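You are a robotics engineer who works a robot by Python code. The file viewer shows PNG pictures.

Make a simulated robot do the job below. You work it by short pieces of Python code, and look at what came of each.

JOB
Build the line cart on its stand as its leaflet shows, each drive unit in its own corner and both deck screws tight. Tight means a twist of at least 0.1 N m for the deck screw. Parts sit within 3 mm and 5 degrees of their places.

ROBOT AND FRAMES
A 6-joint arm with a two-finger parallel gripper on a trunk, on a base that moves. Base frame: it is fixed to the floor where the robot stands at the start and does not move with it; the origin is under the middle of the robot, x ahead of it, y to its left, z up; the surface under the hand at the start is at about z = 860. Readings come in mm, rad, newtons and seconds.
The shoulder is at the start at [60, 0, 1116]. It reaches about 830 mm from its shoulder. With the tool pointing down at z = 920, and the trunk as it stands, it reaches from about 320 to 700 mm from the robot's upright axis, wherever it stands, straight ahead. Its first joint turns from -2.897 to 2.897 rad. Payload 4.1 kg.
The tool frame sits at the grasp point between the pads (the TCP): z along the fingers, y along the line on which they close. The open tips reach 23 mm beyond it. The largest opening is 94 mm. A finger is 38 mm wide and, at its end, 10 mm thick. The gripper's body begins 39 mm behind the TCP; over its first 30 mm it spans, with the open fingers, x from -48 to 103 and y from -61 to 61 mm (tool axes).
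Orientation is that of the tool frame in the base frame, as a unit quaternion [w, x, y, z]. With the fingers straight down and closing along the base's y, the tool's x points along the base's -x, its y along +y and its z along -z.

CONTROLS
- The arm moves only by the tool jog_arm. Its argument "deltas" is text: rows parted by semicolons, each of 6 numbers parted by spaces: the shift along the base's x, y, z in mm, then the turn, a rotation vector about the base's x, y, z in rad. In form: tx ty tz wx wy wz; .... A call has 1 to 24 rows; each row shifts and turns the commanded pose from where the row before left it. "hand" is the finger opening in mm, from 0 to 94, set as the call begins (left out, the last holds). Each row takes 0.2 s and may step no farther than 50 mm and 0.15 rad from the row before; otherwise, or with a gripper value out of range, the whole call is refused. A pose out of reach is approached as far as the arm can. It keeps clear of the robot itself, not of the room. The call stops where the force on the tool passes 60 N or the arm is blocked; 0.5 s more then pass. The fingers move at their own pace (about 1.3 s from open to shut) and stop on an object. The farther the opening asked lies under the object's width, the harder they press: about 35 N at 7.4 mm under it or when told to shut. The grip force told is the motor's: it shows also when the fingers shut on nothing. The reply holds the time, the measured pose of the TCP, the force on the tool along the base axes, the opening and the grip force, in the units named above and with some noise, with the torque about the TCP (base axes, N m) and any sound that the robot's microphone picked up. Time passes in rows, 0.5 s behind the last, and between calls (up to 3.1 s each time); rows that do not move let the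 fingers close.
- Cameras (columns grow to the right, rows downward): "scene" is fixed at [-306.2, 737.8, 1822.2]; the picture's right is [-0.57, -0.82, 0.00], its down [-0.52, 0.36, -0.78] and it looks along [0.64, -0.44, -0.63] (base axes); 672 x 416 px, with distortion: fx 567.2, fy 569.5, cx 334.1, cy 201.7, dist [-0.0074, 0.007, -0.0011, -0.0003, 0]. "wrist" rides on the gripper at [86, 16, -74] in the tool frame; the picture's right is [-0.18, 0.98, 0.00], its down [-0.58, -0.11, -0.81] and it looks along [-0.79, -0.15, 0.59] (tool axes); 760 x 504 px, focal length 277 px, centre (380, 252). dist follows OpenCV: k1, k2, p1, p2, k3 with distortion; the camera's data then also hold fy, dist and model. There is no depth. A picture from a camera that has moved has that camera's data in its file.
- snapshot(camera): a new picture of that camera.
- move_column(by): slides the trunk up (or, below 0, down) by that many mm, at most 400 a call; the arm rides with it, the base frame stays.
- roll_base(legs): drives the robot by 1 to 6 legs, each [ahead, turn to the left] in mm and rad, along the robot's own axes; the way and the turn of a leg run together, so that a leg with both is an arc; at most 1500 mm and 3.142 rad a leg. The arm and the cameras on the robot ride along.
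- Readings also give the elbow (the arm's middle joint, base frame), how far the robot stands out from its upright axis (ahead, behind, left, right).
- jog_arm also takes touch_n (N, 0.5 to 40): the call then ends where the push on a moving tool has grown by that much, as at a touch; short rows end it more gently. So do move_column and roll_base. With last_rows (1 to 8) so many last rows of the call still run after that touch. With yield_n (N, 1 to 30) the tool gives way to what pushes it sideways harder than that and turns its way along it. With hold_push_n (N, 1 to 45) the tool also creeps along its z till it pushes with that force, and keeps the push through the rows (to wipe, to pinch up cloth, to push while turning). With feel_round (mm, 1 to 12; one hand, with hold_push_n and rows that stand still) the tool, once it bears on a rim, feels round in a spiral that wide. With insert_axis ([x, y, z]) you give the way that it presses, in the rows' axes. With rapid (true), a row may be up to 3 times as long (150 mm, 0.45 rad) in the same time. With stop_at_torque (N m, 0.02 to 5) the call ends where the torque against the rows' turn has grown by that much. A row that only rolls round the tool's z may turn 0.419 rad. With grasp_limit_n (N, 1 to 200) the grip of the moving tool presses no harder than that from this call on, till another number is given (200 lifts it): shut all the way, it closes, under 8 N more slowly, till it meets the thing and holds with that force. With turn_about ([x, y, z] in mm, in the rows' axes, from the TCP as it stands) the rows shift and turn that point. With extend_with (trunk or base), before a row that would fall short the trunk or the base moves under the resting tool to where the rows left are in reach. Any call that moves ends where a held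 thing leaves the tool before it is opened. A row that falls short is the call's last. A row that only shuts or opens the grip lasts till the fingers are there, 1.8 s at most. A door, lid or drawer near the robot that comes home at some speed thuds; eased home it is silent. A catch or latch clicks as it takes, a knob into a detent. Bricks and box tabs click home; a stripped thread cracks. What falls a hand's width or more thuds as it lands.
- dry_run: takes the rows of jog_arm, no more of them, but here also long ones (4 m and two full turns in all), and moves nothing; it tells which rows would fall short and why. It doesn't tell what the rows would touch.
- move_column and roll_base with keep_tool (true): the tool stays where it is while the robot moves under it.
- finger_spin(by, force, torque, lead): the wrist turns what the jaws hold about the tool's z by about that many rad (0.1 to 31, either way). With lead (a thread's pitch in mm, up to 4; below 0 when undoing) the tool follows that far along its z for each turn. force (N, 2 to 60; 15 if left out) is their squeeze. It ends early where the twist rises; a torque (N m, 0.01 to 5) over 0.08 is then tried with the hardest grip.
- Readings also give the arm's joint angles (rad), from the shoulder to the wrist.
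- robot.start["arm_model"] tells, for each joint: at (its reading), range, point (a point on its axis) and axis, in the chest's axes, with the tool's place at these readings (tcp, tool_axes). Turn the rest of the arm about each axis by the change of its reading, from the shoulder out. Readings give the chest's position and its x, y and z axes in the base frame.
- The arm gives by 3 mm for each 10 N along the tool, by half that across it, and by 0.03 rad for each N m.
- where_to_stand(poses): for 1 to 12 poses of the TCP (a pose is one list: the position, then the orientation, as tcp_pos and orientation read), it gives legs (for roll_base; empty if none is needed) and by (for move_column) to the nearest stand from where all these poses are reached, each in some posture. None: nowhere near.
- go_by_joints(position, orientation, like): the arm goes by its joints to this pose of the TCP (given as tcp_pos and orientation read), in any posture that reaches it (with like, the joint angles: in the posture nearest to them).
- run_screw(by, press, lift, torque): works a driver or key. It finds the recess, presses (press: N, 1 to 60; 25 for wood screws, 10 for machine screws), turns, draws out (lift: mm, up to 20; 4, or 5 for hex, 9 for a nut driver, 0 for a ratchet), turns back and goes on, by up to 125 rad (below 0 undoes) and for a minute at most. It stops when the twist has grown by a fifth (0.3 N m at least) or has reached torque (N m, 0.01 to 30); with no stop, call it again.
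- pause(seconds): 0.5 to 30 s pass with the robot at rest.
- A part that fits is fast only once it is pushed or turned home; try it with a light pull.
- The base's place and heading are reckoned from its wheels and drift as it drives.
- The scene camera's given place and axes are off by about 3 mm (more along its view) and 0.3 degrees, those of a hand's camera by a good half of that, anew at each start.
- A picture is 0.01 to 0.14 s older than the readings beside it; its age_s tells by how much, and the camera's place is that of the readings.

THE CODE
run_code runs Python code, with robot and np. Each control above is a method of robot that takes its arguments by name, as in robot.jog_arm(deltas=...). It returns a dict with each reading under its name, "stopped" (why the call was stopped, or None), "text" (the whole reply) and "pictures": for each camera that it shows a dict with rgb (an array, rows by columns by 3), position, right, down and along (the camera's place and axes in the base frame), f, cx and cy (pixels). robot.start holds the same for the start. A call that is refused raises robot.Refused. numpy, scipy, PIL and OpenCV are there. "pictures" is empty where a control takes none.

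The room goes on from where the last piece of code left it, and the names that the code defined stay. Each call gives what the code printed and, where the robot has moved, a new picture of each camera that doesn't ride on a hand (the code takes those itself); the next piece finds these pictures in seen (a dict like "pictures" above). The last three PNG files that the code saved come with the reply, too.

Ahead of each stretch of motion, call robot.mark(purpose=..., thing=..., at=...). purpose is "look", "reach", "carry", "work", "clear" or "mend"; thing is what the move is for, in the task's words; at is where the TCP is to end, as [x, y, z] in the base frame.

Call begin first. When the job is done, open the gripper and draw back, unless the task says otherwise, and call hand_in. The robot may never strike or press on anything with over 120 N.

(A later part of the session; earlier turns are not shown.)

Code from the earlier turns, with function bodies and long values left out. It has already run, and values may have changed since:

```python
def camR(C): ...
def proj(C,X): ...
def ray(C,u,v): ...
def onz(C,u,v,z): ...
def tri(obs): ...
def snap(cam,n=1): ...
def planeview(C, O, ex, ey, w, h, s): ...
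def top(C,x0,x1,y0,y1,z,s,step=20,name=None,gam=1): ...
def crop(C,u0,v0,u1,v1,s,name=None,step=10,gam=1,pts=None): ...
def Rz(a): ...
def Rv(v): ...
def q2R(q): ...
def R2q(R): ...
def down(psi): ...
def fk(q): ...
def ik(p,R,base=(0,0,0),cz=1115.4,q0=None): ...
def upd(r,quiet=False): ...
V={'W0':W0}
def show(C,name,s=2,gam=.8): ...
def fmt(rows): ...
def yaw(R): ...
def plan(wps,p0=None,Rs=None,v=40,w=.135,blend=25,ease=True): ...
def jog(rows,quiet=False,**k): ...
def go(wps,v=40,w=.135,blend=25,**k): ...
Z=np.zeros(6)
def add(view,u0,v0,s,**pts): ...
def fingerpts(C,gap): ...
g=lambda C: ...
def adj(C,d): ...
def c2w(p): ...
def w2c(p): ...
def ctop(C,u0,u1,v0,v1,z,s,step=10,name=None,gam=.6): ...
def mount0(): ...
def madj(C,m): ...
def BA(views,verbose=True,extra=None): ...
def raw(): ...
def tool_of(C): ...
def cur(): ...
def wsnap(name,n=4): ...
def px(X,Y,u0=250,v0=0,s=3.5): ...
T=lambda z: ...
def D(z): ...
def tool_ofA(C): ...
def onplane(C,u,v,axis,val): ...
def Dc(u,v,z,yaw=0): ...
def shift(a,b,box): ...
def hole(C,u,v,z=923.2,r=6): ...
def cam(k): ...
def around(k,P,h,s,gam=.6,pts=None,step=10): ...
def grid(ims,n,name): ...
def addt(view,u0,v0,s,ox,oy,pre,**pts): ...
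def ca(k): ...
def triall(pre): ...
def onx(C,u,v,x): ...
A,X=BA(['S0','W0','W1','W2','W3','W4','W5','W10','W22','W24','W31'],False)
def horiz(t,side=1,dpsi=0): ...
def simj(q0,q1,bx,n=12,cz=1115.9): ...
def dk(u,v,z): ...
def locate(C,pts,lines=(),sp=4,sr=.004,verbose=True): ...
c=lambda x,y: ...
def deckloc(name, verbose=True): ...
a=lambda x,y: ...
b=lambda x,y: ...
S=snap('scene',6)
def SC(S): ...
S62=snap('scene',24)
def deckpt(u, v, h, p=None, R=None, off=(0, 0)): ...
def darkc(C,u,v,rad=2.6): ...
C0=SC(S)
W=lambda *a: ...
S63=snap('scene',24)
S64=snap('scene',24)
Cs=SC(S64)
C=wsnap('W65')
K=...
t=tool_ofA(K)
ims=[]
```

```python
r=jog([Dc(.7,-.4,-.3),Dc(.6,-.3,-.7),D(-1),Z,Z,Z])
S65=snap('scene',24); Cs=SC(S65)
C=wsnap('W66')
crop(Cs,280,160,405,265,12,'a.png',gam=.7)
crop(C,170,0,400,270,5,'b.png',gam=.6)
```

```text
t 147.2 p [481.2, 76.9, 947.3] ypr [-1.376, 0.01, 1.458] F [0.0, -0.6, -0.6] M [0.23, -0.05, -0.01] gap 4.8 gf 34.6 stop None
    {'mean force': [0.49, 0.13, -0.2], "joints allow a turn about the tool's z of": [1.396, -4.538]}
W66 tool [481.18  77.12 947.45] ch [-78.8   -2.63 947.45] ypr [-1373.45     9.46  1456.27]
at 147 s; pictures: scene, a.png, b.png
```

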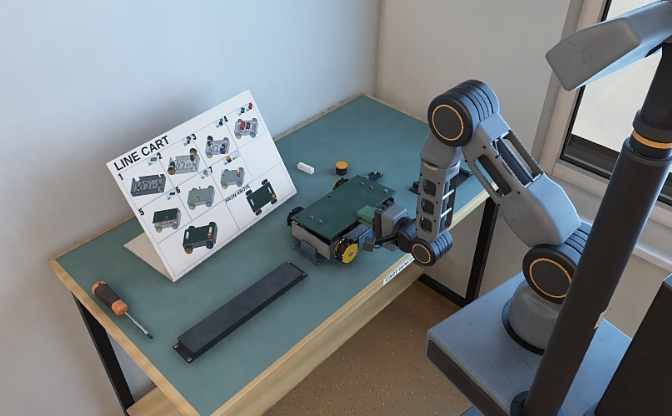

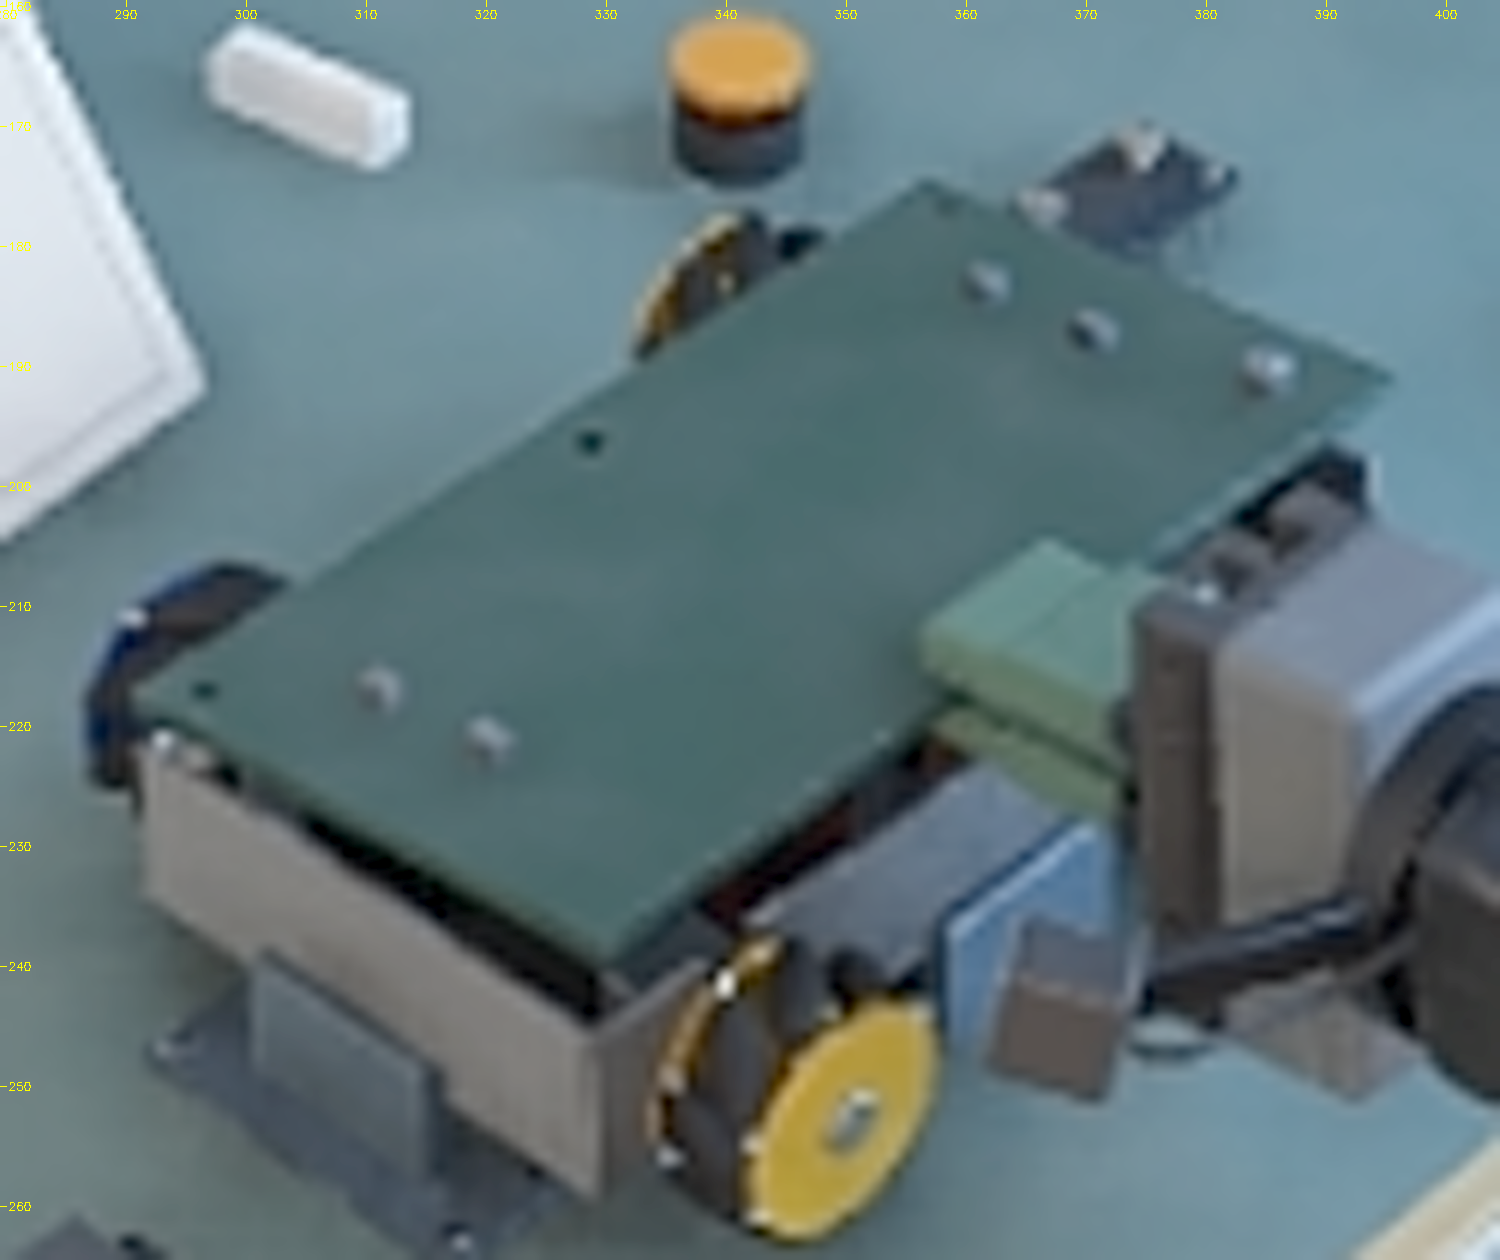

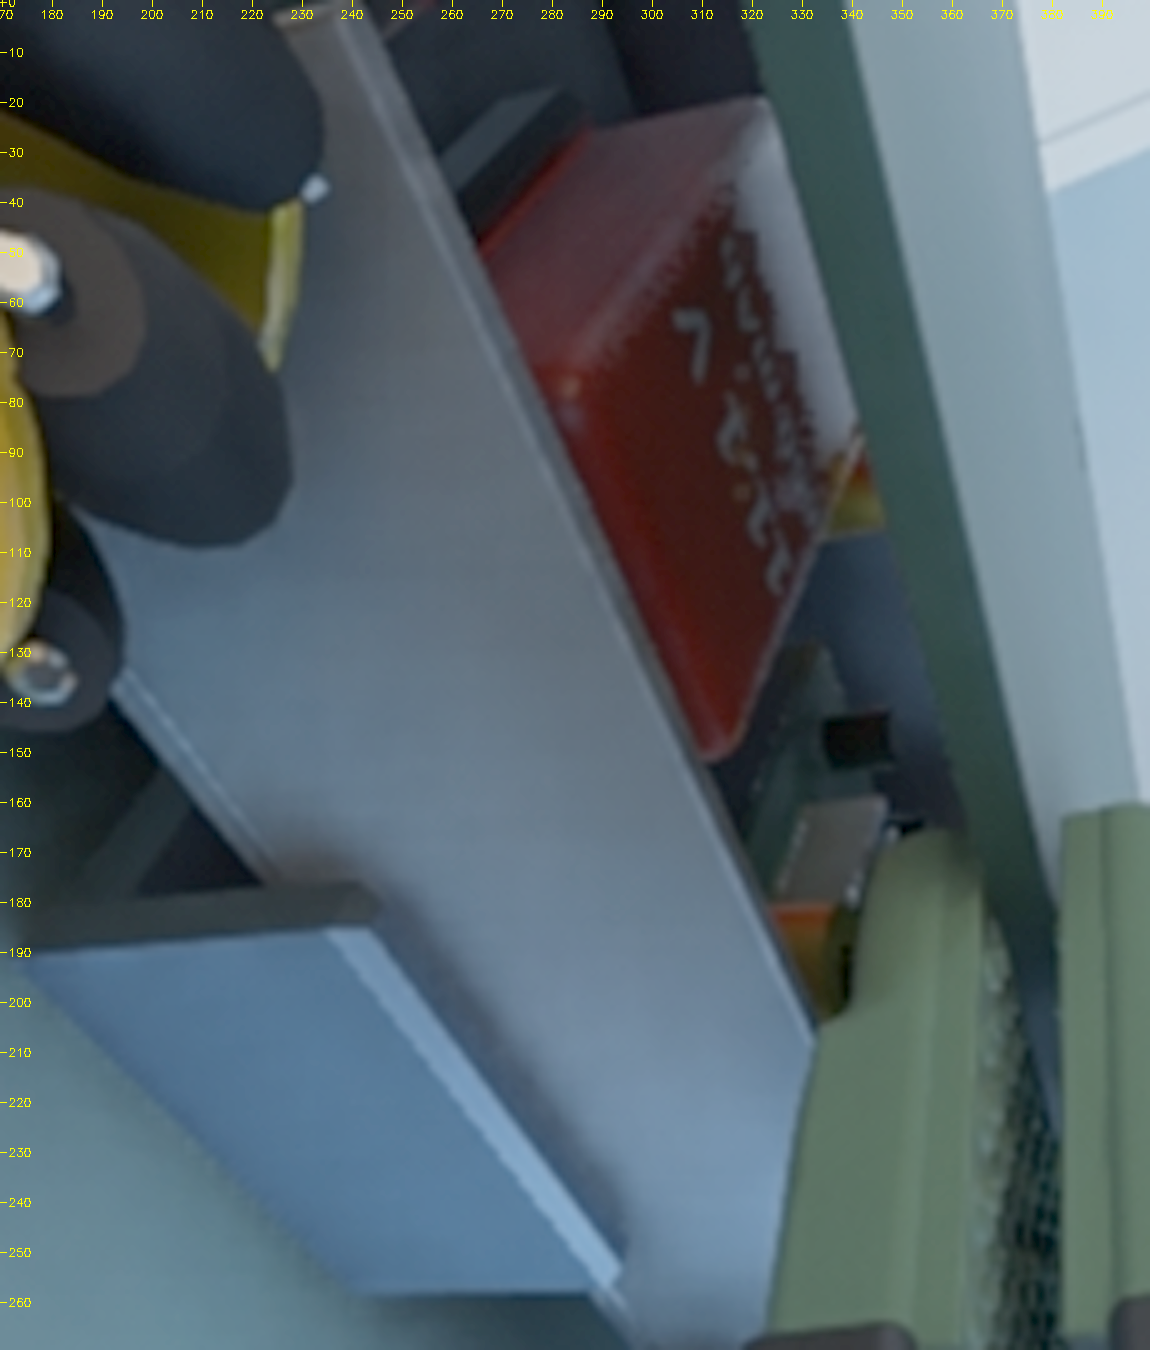

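```python
from scipy.ndimage import map_coordinates
from scipy.optimize import least_squares
def edgepts(C,Pa,Pb,ts,half=2.2):
    img=(C['rgb'].astype(float)/255)**2.2
    out=[]
    a=proj(C,Pa)[0]; b=proj(C,Pb)[0]
    d=(b-a)/np.linalg.norm(b-a); n=np.array([-d[1],d[0]])
    s=np.arange(-half,half+.01,.1)
    for t in ts:
        c=proj(C,Pa+(Pb-Pa)*t)[0]
        for it in range(3):
            xy=c+np.outer(s,n)
            pr=np.stack([map_coordinates(img[...,k],[xy[:,1],xy[:,0]],order=1) for k in range(3)],1)
            dc=pr[-4:].mean(0)-pr[:4].mean(0)
            f=(pr-pr[:4].mean(0))@dc/(dc@dc)
            off=half-np.trapezoid(f,s) if hasattr(np,'trapezoid') else half-np.trapz(f,s)
            c=c+n*np.clip(off,-1,1)
        out.append(c)
    return np.array(out)
def fitdeck(S,k,verbose=True):
    C=SC(S); p,R=tool_of(V[k]); p=p+Rz(.192)@np.array([2,2,0])
    E=[((65,120,2.5),(65,-120,2.5),np.r_[np.linspace(.24,.58,28),np.linspace(.88,.96,6)]),
       ((65,-120,2.5),(-65,-120,2.5),np.r_[np.linspace(.06,.18,6),np.linspace(.68,.93,12)]),
       ((65,120,-2.5),(-65,120,-2.5),np.linspace(.42,.92,22)),
       ((-65,120,-2.5),(-65,-120,-2.5),np.r_[np.linspace(.03,.09,5),np.linspace(.9,.96,5)])]
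    for a,b,ts in E:
        Pa,Pb=deckpt(*a,p=p,R=R),deckpt(*b,p=p,R=R)
        e=edgepts(C,Pa,Pb,ts)
        L=[]
        for (u,v) in e:
            d=np.ravel(ray(C,u,v)); o=C['position']
            X=o+d*((Pa-o)@R[:,1])/(d@R[:,1]); L.append(w2c(X))
        L=np.array(L)
        if a[0]==b[0]:
            c=np.polyfit(L[:,1],L[:,0],1); print(k,'u edge',a[0],'u0 %.2f yaw %.4f rms %.2f'%(c[1],-c[0],np.std(L[:,0]-np.polyval(c,L[:,1]))))
        else:
            c=np.polyfit(L[:,0],L[:,1],1); print(k,'v edge',a[1],'v0 %.2f yaw %.4f rms %.2f'%(c[1],c[0],np.std(L[:,1]-np.polyval(c,L[:,0]))))
for S_,k in [(S62,'W63'),(S63,'W64'),(S64,'W65'),(S65,'W66')]: fitdeck(S_,k)
for a,b,ts in [((65,75),(65,-75),np.r_[np.linspace(.08,.45,20),np.linspace(.6,.68,5)]),((60,-120),(-60,-120),np.linspace(.35,.92,20)),((60,117),(-60,117),np.linspace(.4,.9,20)),((-62,75),(-62,-75),np.r_[np.linspace(.2,.32,8),np.linspace(.6,.78,10)])]:
    e=edgepts(C0,W(*a,923.3),W(*b,923.3),ts,half=1.5)
    L=np.array([w2c(onz(C0,u,v,923.3)) for u,v in e])
    if a[0]==b[0]:
        c=np.polyfit(L[:,1],L[:,0],1); print('ch u edge',a[0],'u0 %.2f yaw %.4f rms %.2f'%(c[1],-c[0],np.std(L[:,0]-np.polyval(c,L[:,1]))))
    else:
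        c=np.polyfit(L[:,0],L[:,1],1); print('ch v edge',a[1],'v0 %.2f yaw %.4f rms %.2f'%(c[1],c[0],np.std(L[:,1]-np.polyval(c,L[:,0]))))
```

```text
Traceback (most recent call last):
  File "code93", line 38, in <module>
    for S_,k in [(S62,'W63'),(S63,'W64'),(S64,'W65'),(S65,'W66')]: fitdeck(S_,k)
                                                                   ~~~~~~~^^^^^^
  File "code93", line 32, in fitdeck
    X=o+d*((Pa-o)@R[:,1])/(d@R[:,1]); L.append(w2c(X))
                           ~^~~~~~~
ValueError: matmul: Input operand 1 has a mismatch in its core dimension 0, with gufunc signature (n?,k),(k,m?)->(n?,m?) (size 3 is different from 6)
at 147 s; pictures: none, as the robot has not moved
```

```python
def fitdeck(S,k,verbose=True):
    C=SC(S); p,R=tool_of(V[k]); p=p+Rz(.192)@np.array([2,2,0])
    E=[((65,120,2.5),(65,-120,2.5),np.r_[np.linspace(.24,.58,28),np.linspace(.88,.96,6)]),
       ((65,-120,2.5),(-65,-120,2.5),np.r_[np.linspace(.06,.18,6),np.linspace(.68,.93,12)]),
       ((65,120,-2.5),(-65,120,-2.5),np.linspace(.42,.92,22)),
       ((-65,120,-2.5),(-65,-120,-2.5),np.r_[np.linspace(.03,.09,5),np.linspace(.9,.96,5)])]
    for a,b,ts in E:
        Pa,Pb=deckpt(*a,p=p,R=R),deckpt(*b,p=p,R=R)
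        e=edgepts(C,Pa,Pb,ts)
        L=[]
        for (u,v) in e:
            o,d=ray(C,u,v)
            X=o+d*((Pa-o)@R[:,1])/(d@R[:,1]); L.append(w2c(X))
        L=np.array(L)
        if a[0]==b[0]:
            c=np.polyfit(L[:,1],L[:,0],1); print(k,'u edge',a[0],'u0 %.2f yaw %.4f rms %.2f'%(c[1],-c[0],np.std(L[:,0]-np.polyval(c,L[:,1]))))
        else:
            c=np.polyfit(L[:,0],L[:,1],1); print(k,'v edge',a[1],'v0 %.2f yaw %.4f rms %.2f'%(c[1],c[0],np.std(L[:,1]-np.polyval(c,L[:,0]))))
for S_,k in [(S62,'W63'),(S63,'W64'),(S64,'W65'),(S65,'W66')]: fitdeck(S_,k)
for a,b,ts in [((65,75),(65,-75),np.r_[np.linspace(.08,.45,20),np.linspace(.6,.68,5)]),((60,-120),(-60,-120),np.linspace(.35,.92,20)),((60,117),(-60,117),np.linspace(.4,.9,20)),((-62,75),(-62,-75),np.r_[np.linspace(.2,.32,8),np.linspace(.6,.78,10)])]:
    e=edgepts(C0,W(*a,923.3),W(*b,923.3),ts,half=1.5)
    L=np.array([w2c(onz(C0,u,v,923.3)) for u,v in e])
    if a[0]==b[0]:
        c=np.polyfit(L[:,1],L[:,0],1); print('ch u edge',a[0],'u0 %.2f yaw %.4f rms %.2f'%(c[1],-c[0],np.std(L[:,0]-np.polyval(c,L[:,1]))))
    else:
        c=np.polyfit(L[:,0],L[:,1],1); print('ch v edge',a[1],'v0 %.2f yaw %.4f rms %.2f'%(c[1],c[0],np.std(L[:,1]-np.polyval(c,L[:,0]))))
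```

```text
W63 u edge 65 u0 65.76 yaw -0.0105 rms 0.59
W63 v edge -120 v0 -116.57 yaw 0.0028 rms 0.37
W63 v edge 120 v0 119.85 yaw -0.0120 rms 0.17
W63 u edge -65 u0 -60.01 yaw -0.0026 rms 0.54
W64 u edge 65 u0 63.63 yaw 0.0017 rms 0.52
W64 v edge -120 v0 -120.53 yaw 0.0213 rms 1.18
W64 v edge 120 v0 116.35 yaw 0.0061 rms 0.15
W64 u edge -65 u0 -62.60 yaw 0.0032 rms 0.31
W65 u edge 65 u0 64.42 yaw -0.0003 rms 0.46
W65 v edge -120 v0 -120.05 yaw 0.0070 rms 0.90
W65 v edge 120 v0 117.89 yaw -0.0043 rms 0.32
W65 u edge -65 u0 -64.71 yaw -0.0088 rms 2.48
W66 u edge 65 u0 64.52 yaw 0.0006 rms 0.45
W66 v edge -120 v0 -120.36 yaw 0.0013 rms 1.14
W66 v edge 120 v0 116.95 yaw -0.0025 rms 0.17
W66 u edge -65 u0 -65.02 yaw -0.0079 rms 2.19
ch u edge 65 u0 67.01 yaw -0.0112 rms 2.75
ch v edge -120 v0 -119.32 yaw -0.0258 rms 3.72
ch v edge 117 v0 116.75 yaw -0.0120 rms 0.25
ch u edge -62 u0 -62.42 yaw 0.0015 rms 0.28
at 147 s; pictures: none, as the robot has not moved
```

```python
r=jog([Dc(-.3,0,-.3,.003),Dc(-.3,0,-.7,.002),Z,Z,Z])
S66=snap('scene',24); Cs=SC(S66)
C=wsnap('W67')
crop(Cs,280,160,405,265,12,'a.png',gam=.7)
crop(C,170,0,400,270,4,'b.png',gam=.6)
```

```text
t 148.3 p [481.4, 77.9, 946.6] ypr [-1.375, 0.011, 1.459] F [-0.5, -0.7, 1.5] M [0.34, -0.15, 0.05] gap 4.8 gf 35.2 stop None
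    {'mean force': [-0.28, -0.2, 1.05], "joints allow a turn about the tool's z of": [1.396, -4.538]}
W67 tool [479.36  77.68 945.7 ] ch [-80.47  -1.73 945.7 ] ypr [-1374.73    12.03  1458.56]
at 148 s; pictures: scene, a.png, b.png
```

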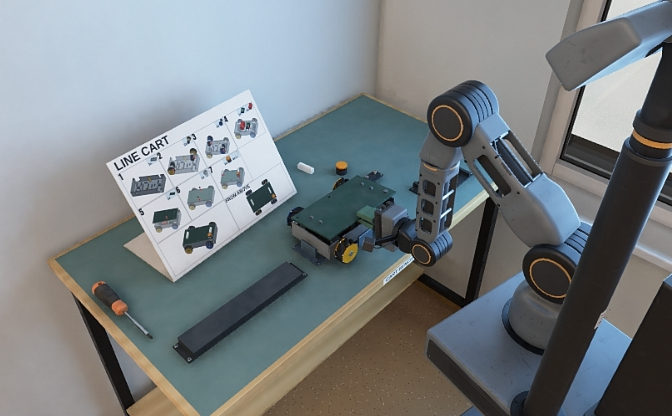

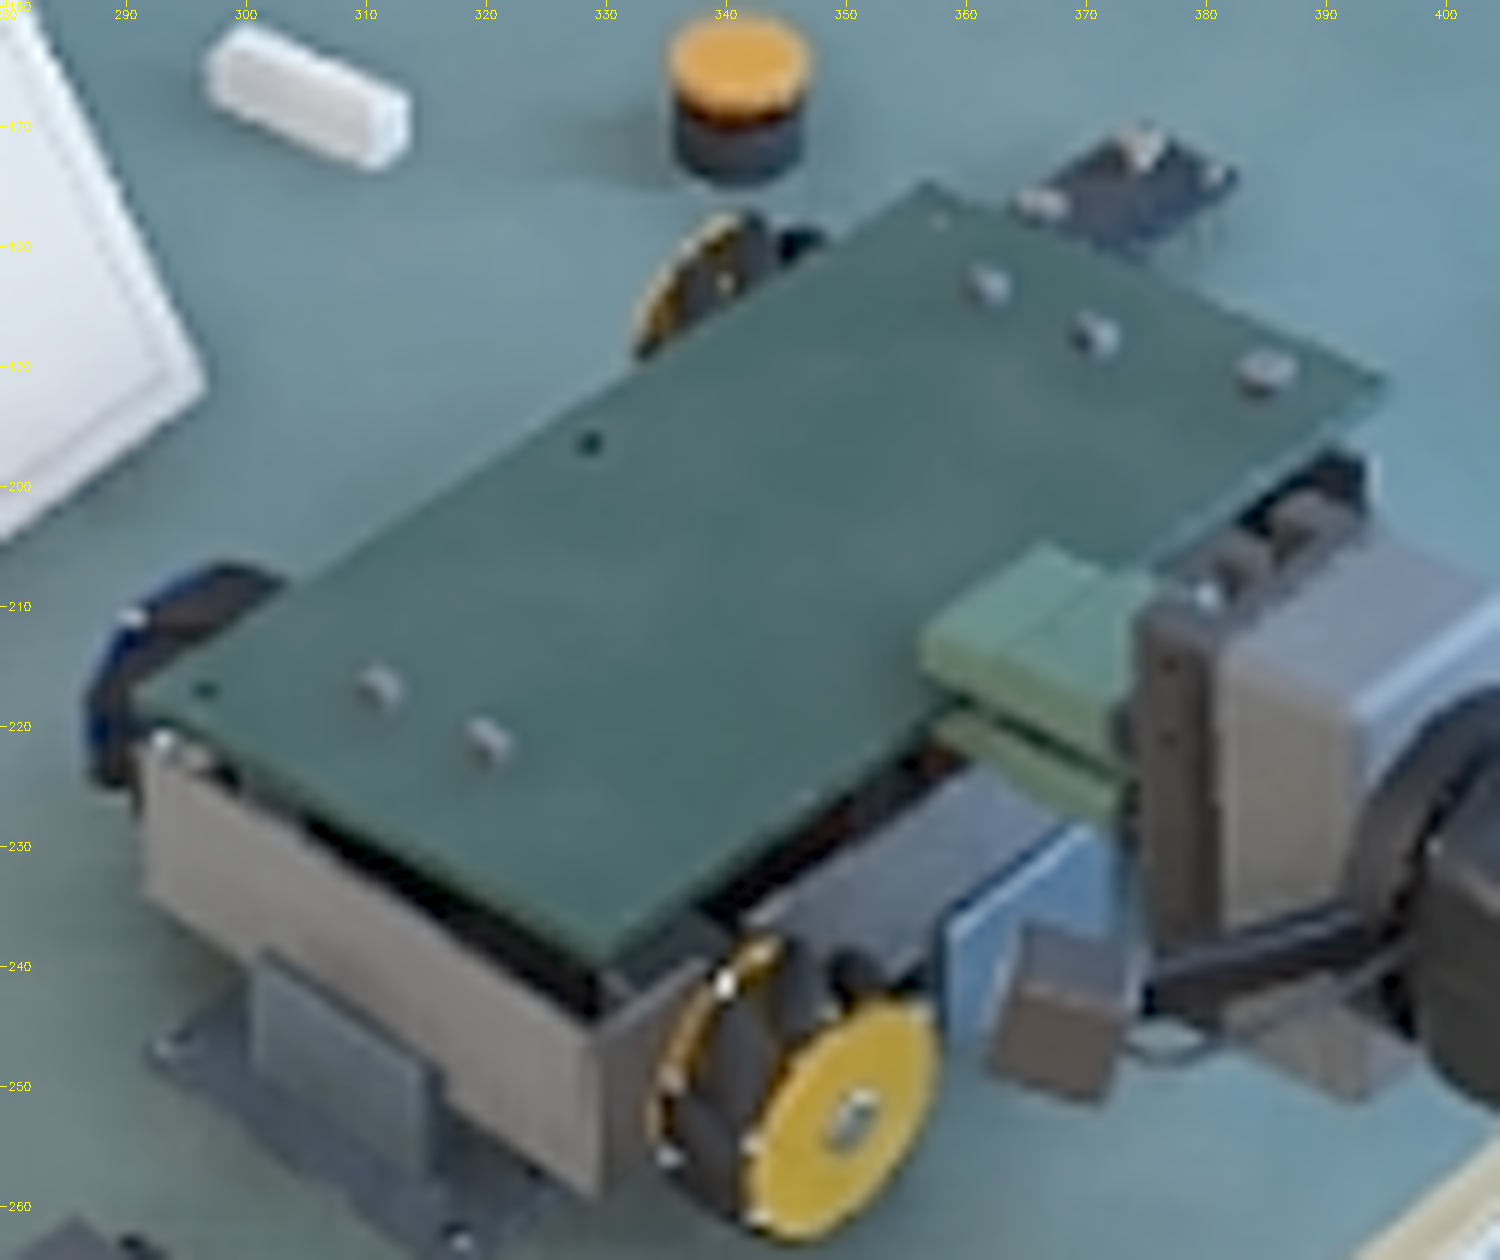

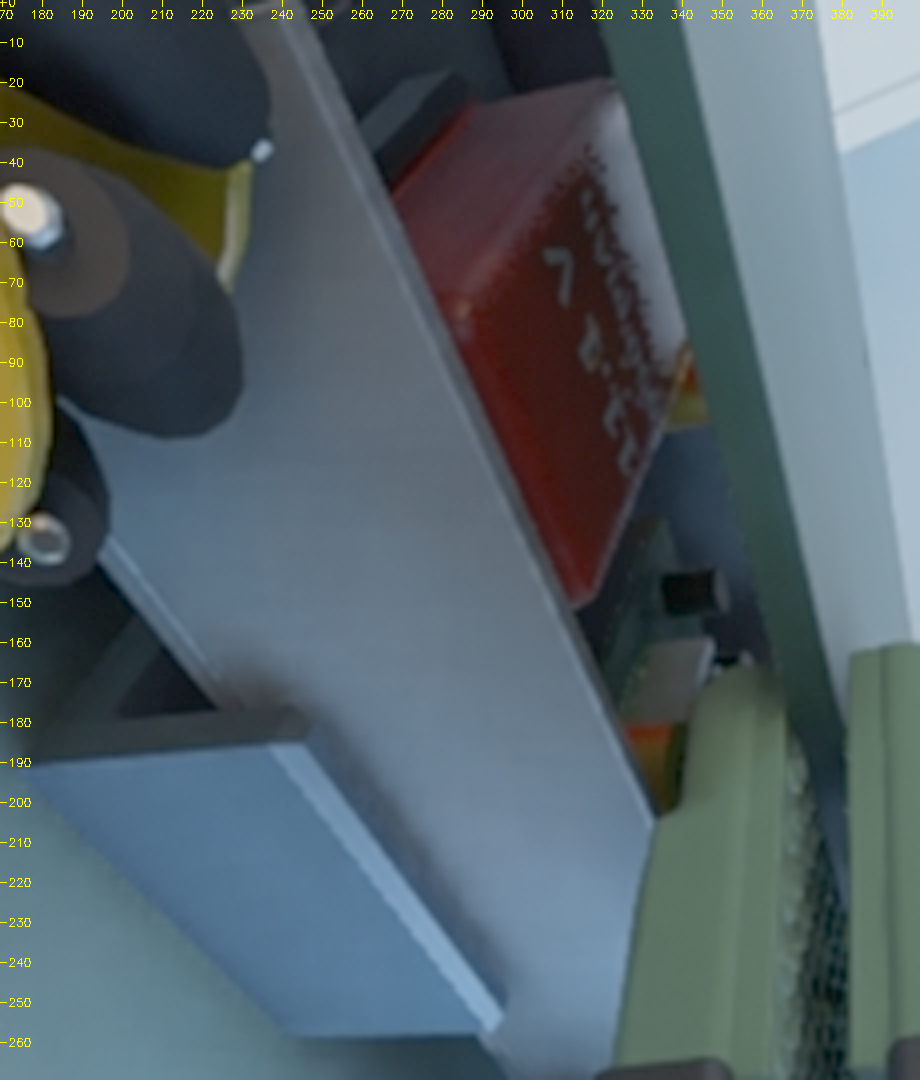

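```python
r=jog([Dc(-.45,-.3,.4,.004),Dc(-.45,-.3,0,.004),Z,Z,Z])
S67=snap('scene',24); Cs=SC(S67)
C=wsnap('W68')
ims=[crop(SC(s_),286,208,308,228,17,gam=.7) for s_ in (S,S64,S66,S67)]+[crop(SC(s_),347,168,369,188,17,gam=.7) for s_ in (S,S64,S66,S67)]
grid(ims,4,'a.png')
fitdeck(S66,'W67');fitdeck(S67,'W68')
```

```text
t 149.4 p [480.6, 76.6, 947.9] ypr [-1.368, 0.011, 1.452] F [0.1, 0.1, -0.1] M [0.17, -0.05, -0.03] gap 4.8 gf 35.5 stop None
    {'mean force': [0.53, 0.09, -0.7], "joints allow a turn about the tool's z of": [1.396, -4.538]}
W68 tool [480.01  75.87 947.44] ch [-80.18  -3.64 947.44] ypr [-1367.15     9.17  1454.01]
W67 u edge 65 u0 65.93 yaw -0.0013 rms 0.39
W67 v edge -120 v0 -122.09 yaw -0.0084 rms 1.37
W67 v edge 120 v0 116.15 yaw 0.0006 rms 0.33
W67 u edge -65 u0 -63.99 yaw -0.0100 rms 1.18
W68 u edge 65 u0 64.54 yaw 0.0043 rms 0.43
W68 v edge -120 v0 -120.97 yaw 0.0018 rms 1.19
W68 v edge 120 v0 115.91 yaw -0.0071 rms 0.15
W68 u edge -65 u0 -64.49 yaw 0.0103 rms 1.63
at 149 s; pictures: scene, a.png
```

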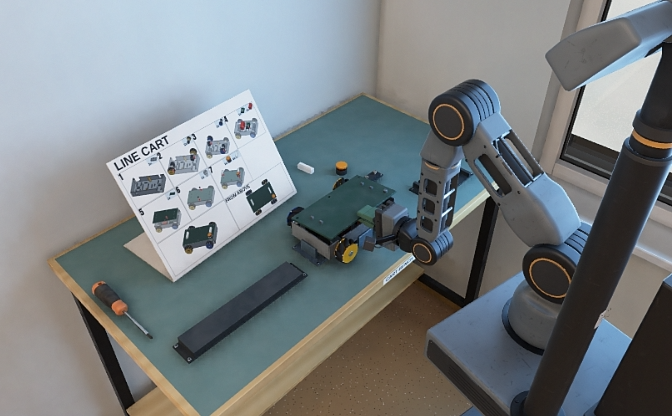

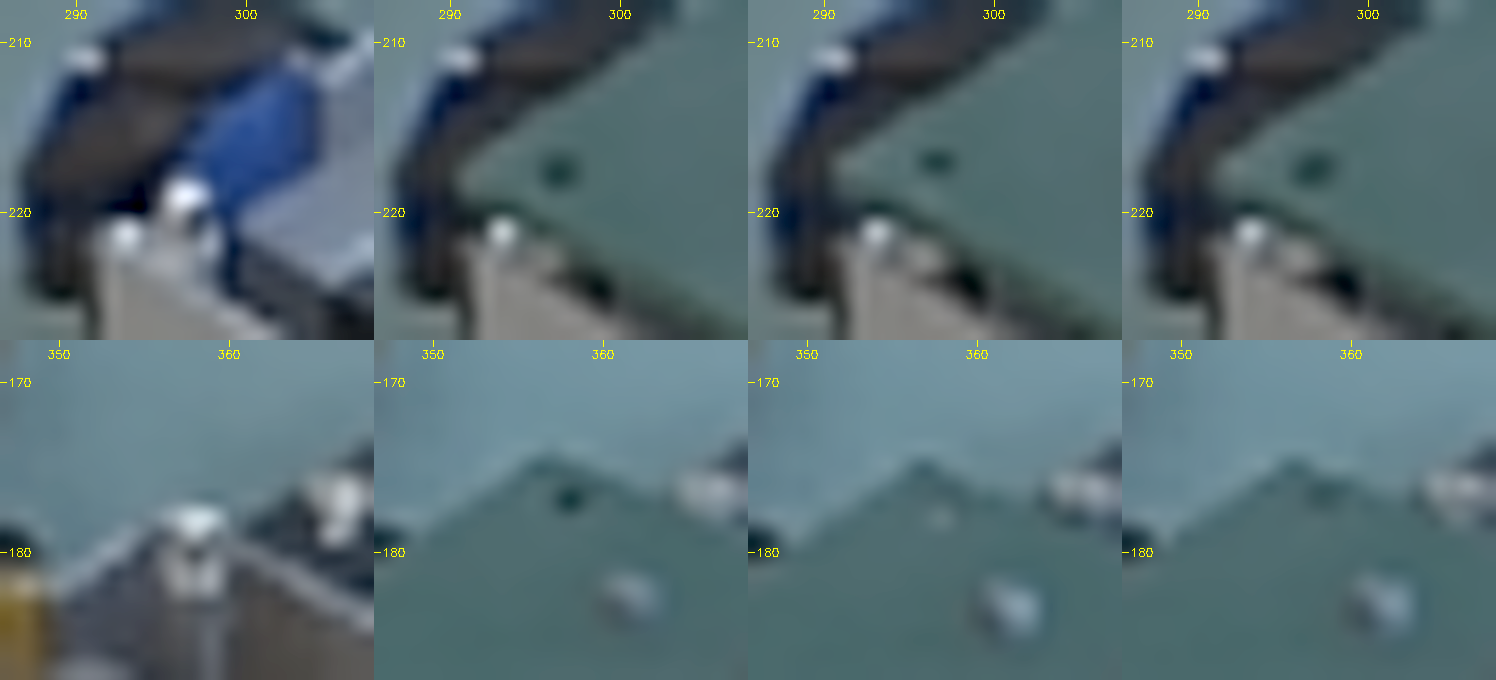

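```python
print([k for k in r if k not in('pictures','text')])
def Mu(r):
    M=np.array([r[k] for k in r if 'torque' in k][0]); return (Rz(-.192)@M)
r=jog([Dc(.45,.35,-.5,-.004),Dc(.45,.35,-.5,-.004),Dc(.45,.35,0,-.004),Dc(.45,.35,0,-.004),Z,Z])
print(Mu(r))
if Mu(r)[0]>.1:
    r=jog([Dc(.35,.35,0,-.003),Dc(.35,.35,0,-.003),Z,Z]); print(Mu(r))
S68=snap('scene',24); Cs=SC(S68)
C=wsnap('W69')
ims=[crop(SC(s_),286,208,308,228,17,gam=.7) for s_ in (S,S66,S67,S68)]+[crop(SC(s_),347,168,369,188,17,gam=.7) for s_ in (S,S66,S67,S68)]
grid(ims,4,'a.png')
```

```text
['stopped', 't', 'tcp_pos', 'orientation', 'contact_force', 'mean force', 'moment', 'finger_gap', 'gripper_force', 'joint angles', 'elbow', "joints allow a turn about the tool's z of", 'trunk travel left (down, up)', 'robot x, y, heading', 'stands out', 'chest position', 'chest axes']
t 150.9 p [482.3, 78.3, 946.1] ypr [-1.379, 0.0, 1.451] F [-0.1, 0.6, -1.7] M [0.0, 0.12, 0.04] gap 4.8 gf 35.1 stop None
    {'mean force': [0.44, 0.0, -1.39], "joints allow a turn about the tool's z of": [1.396, -4.538]}
Traceback (most recent call last):
  File "code97", line 5, in <module>
    print(Mu(r))
          ~~^^^
  File "code97", line 3, in Mu
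    M=np.array([r[k] for k in r if 'torque' in k][0]); return (Rz(-.192)@M)
               ~~~~~~~~~~~~~~~~~~~~~~~~~~~~~~~~~~^^^
IndexError: list index out of range
at 151 s; pictures: scene
```

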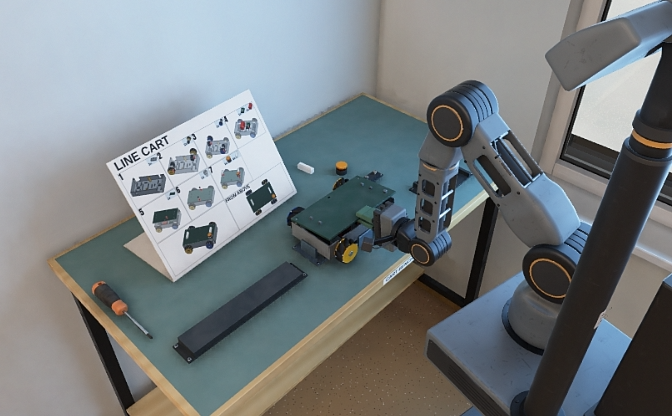

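```python
r=jog([D(-1.8),D(-1.7),Z,Z])
S68=snap('scene',24); Cs=SC(S68)
C=wsnap('W69')
crop(Cs,280,160,405,265,12,'a.png',gam=.7)
crop(C,170,0,400,270,4,'b.png',gam=.6)
```

```text
t 151.8 p [482.8, 78.0, 943.2] ypr [-1.382, 0.001, 1.452] F [-0.4, 0.9, -0.6] M [-0.03, -0.01, -0.09] gap 4.8 gf 35.2 stop None
    {'mean force': [-0.13, 0.27, -1.01], "joints allow a turn about the tool's z of": [1.396, -4.538]}
W69 tool [481.4   78.48 942.34] ch [-78.33  -1.34 942.34] ypr [-1382.47    -0.75  1454.34]
at 152 s; pictures: scene, a.png, b.png
```

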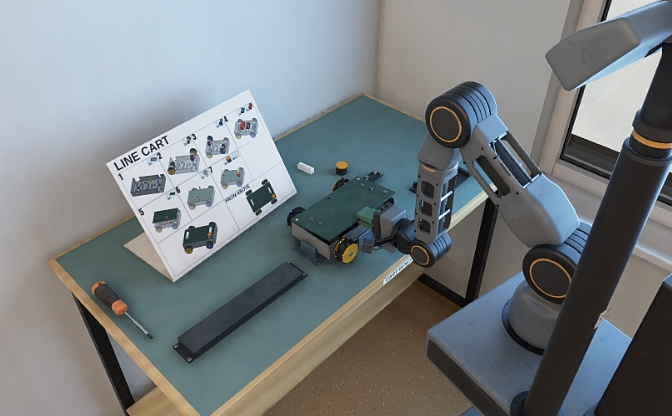

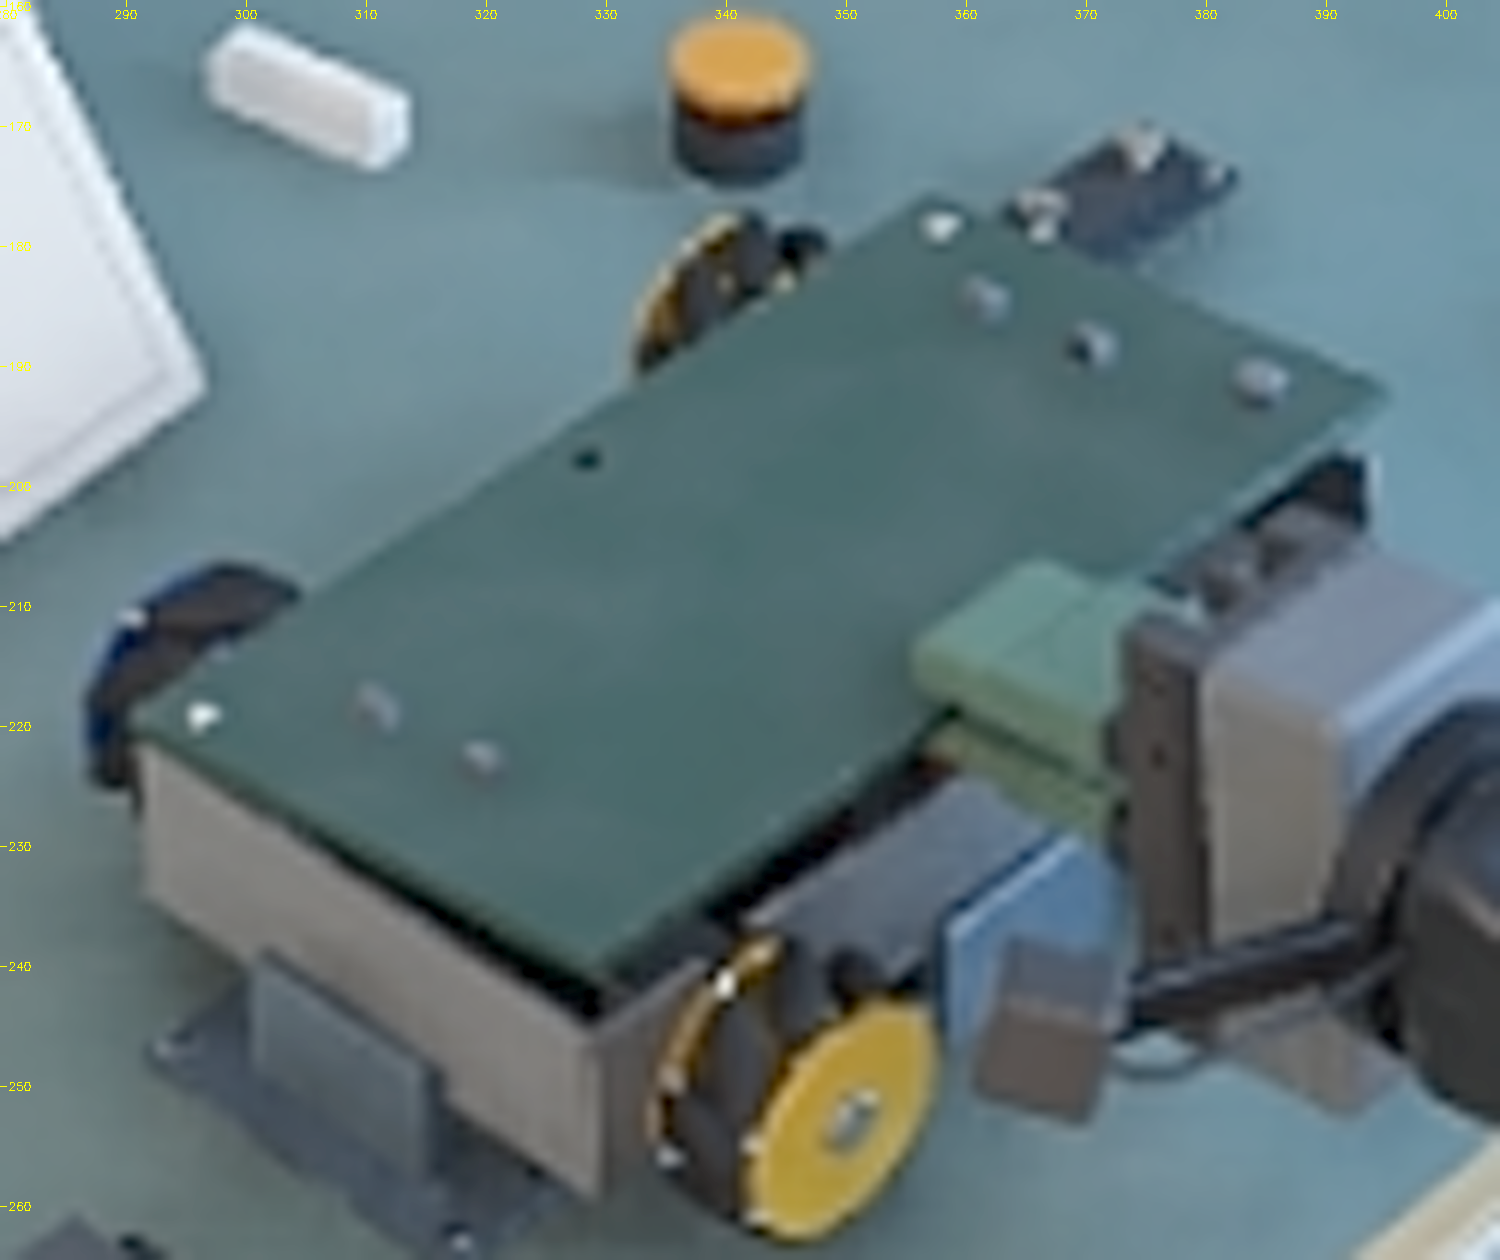

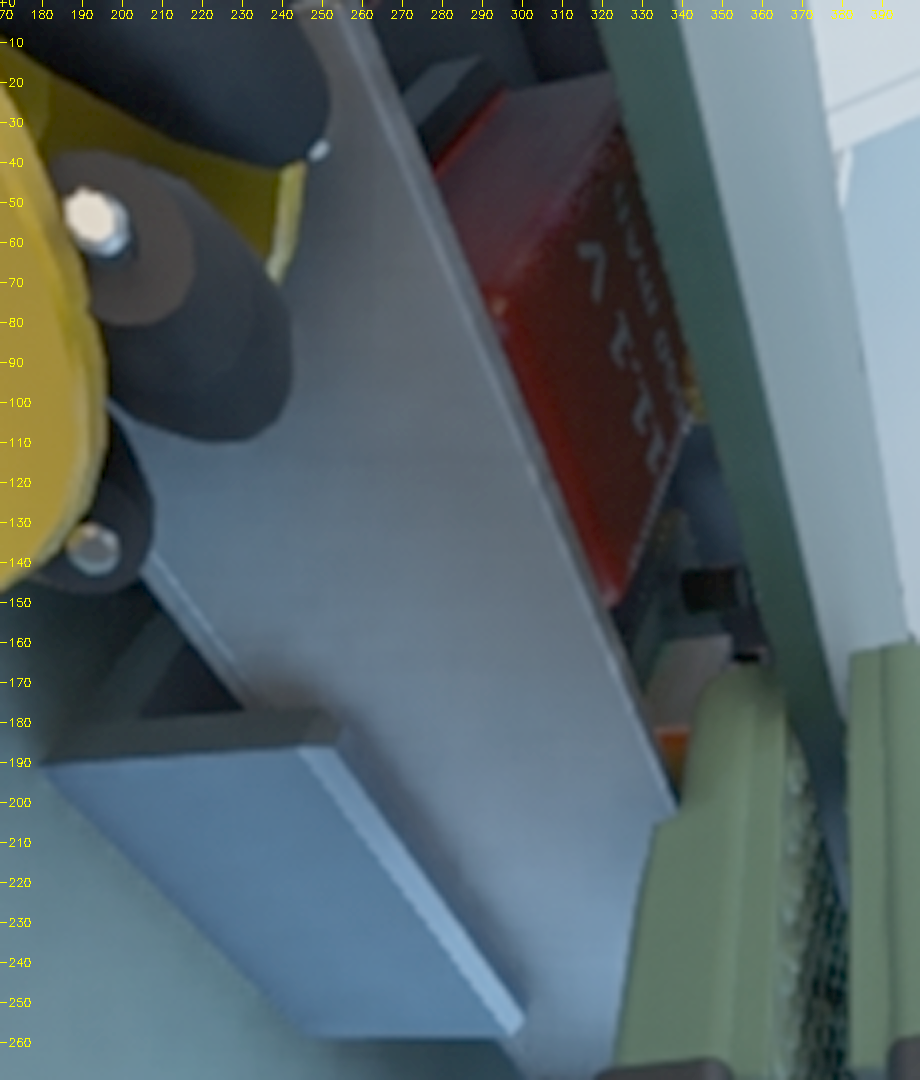

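```python
robot.mark(purpose='clear',thing='deck',at=[float(x) for x in c2w([-100,-1,943])])
r=jog([Z,Z,Z,Dc(-2,0,0),Dc(-3,0,0),Dc(-3,0,0),Dc(-3,0,0),Dc(-4,0,0),Dc(-6,0,1)],hand=13)
S69=snap('scene',24); Cs=SC(S69)
C=wsnap('W70')
crop(Cs,280,160,405,265,12,'a.png',gam=.7)
crop(C,100,0,460,290,4,'b.png',gam=.6)
```

```text
t 154.8 p [462.4, 74.5, 944.4] ypr [-1.382, 0.001, 1.452] F [0.0, -0.1, 0.2] M [0.01, -0.02, -0.01] gap 12.8 gf 0.1 stop None
    {"joints allow a turn about the tool's z of": [1.396, -4.538]}
W70 tool [460.38  73.93 943.4 ] ch [-99.83  -1.79 943.4 ] ypr [-1380.61    -0.61  1451.01]
at 155 s; pictures: scene, a.png, b.png
```

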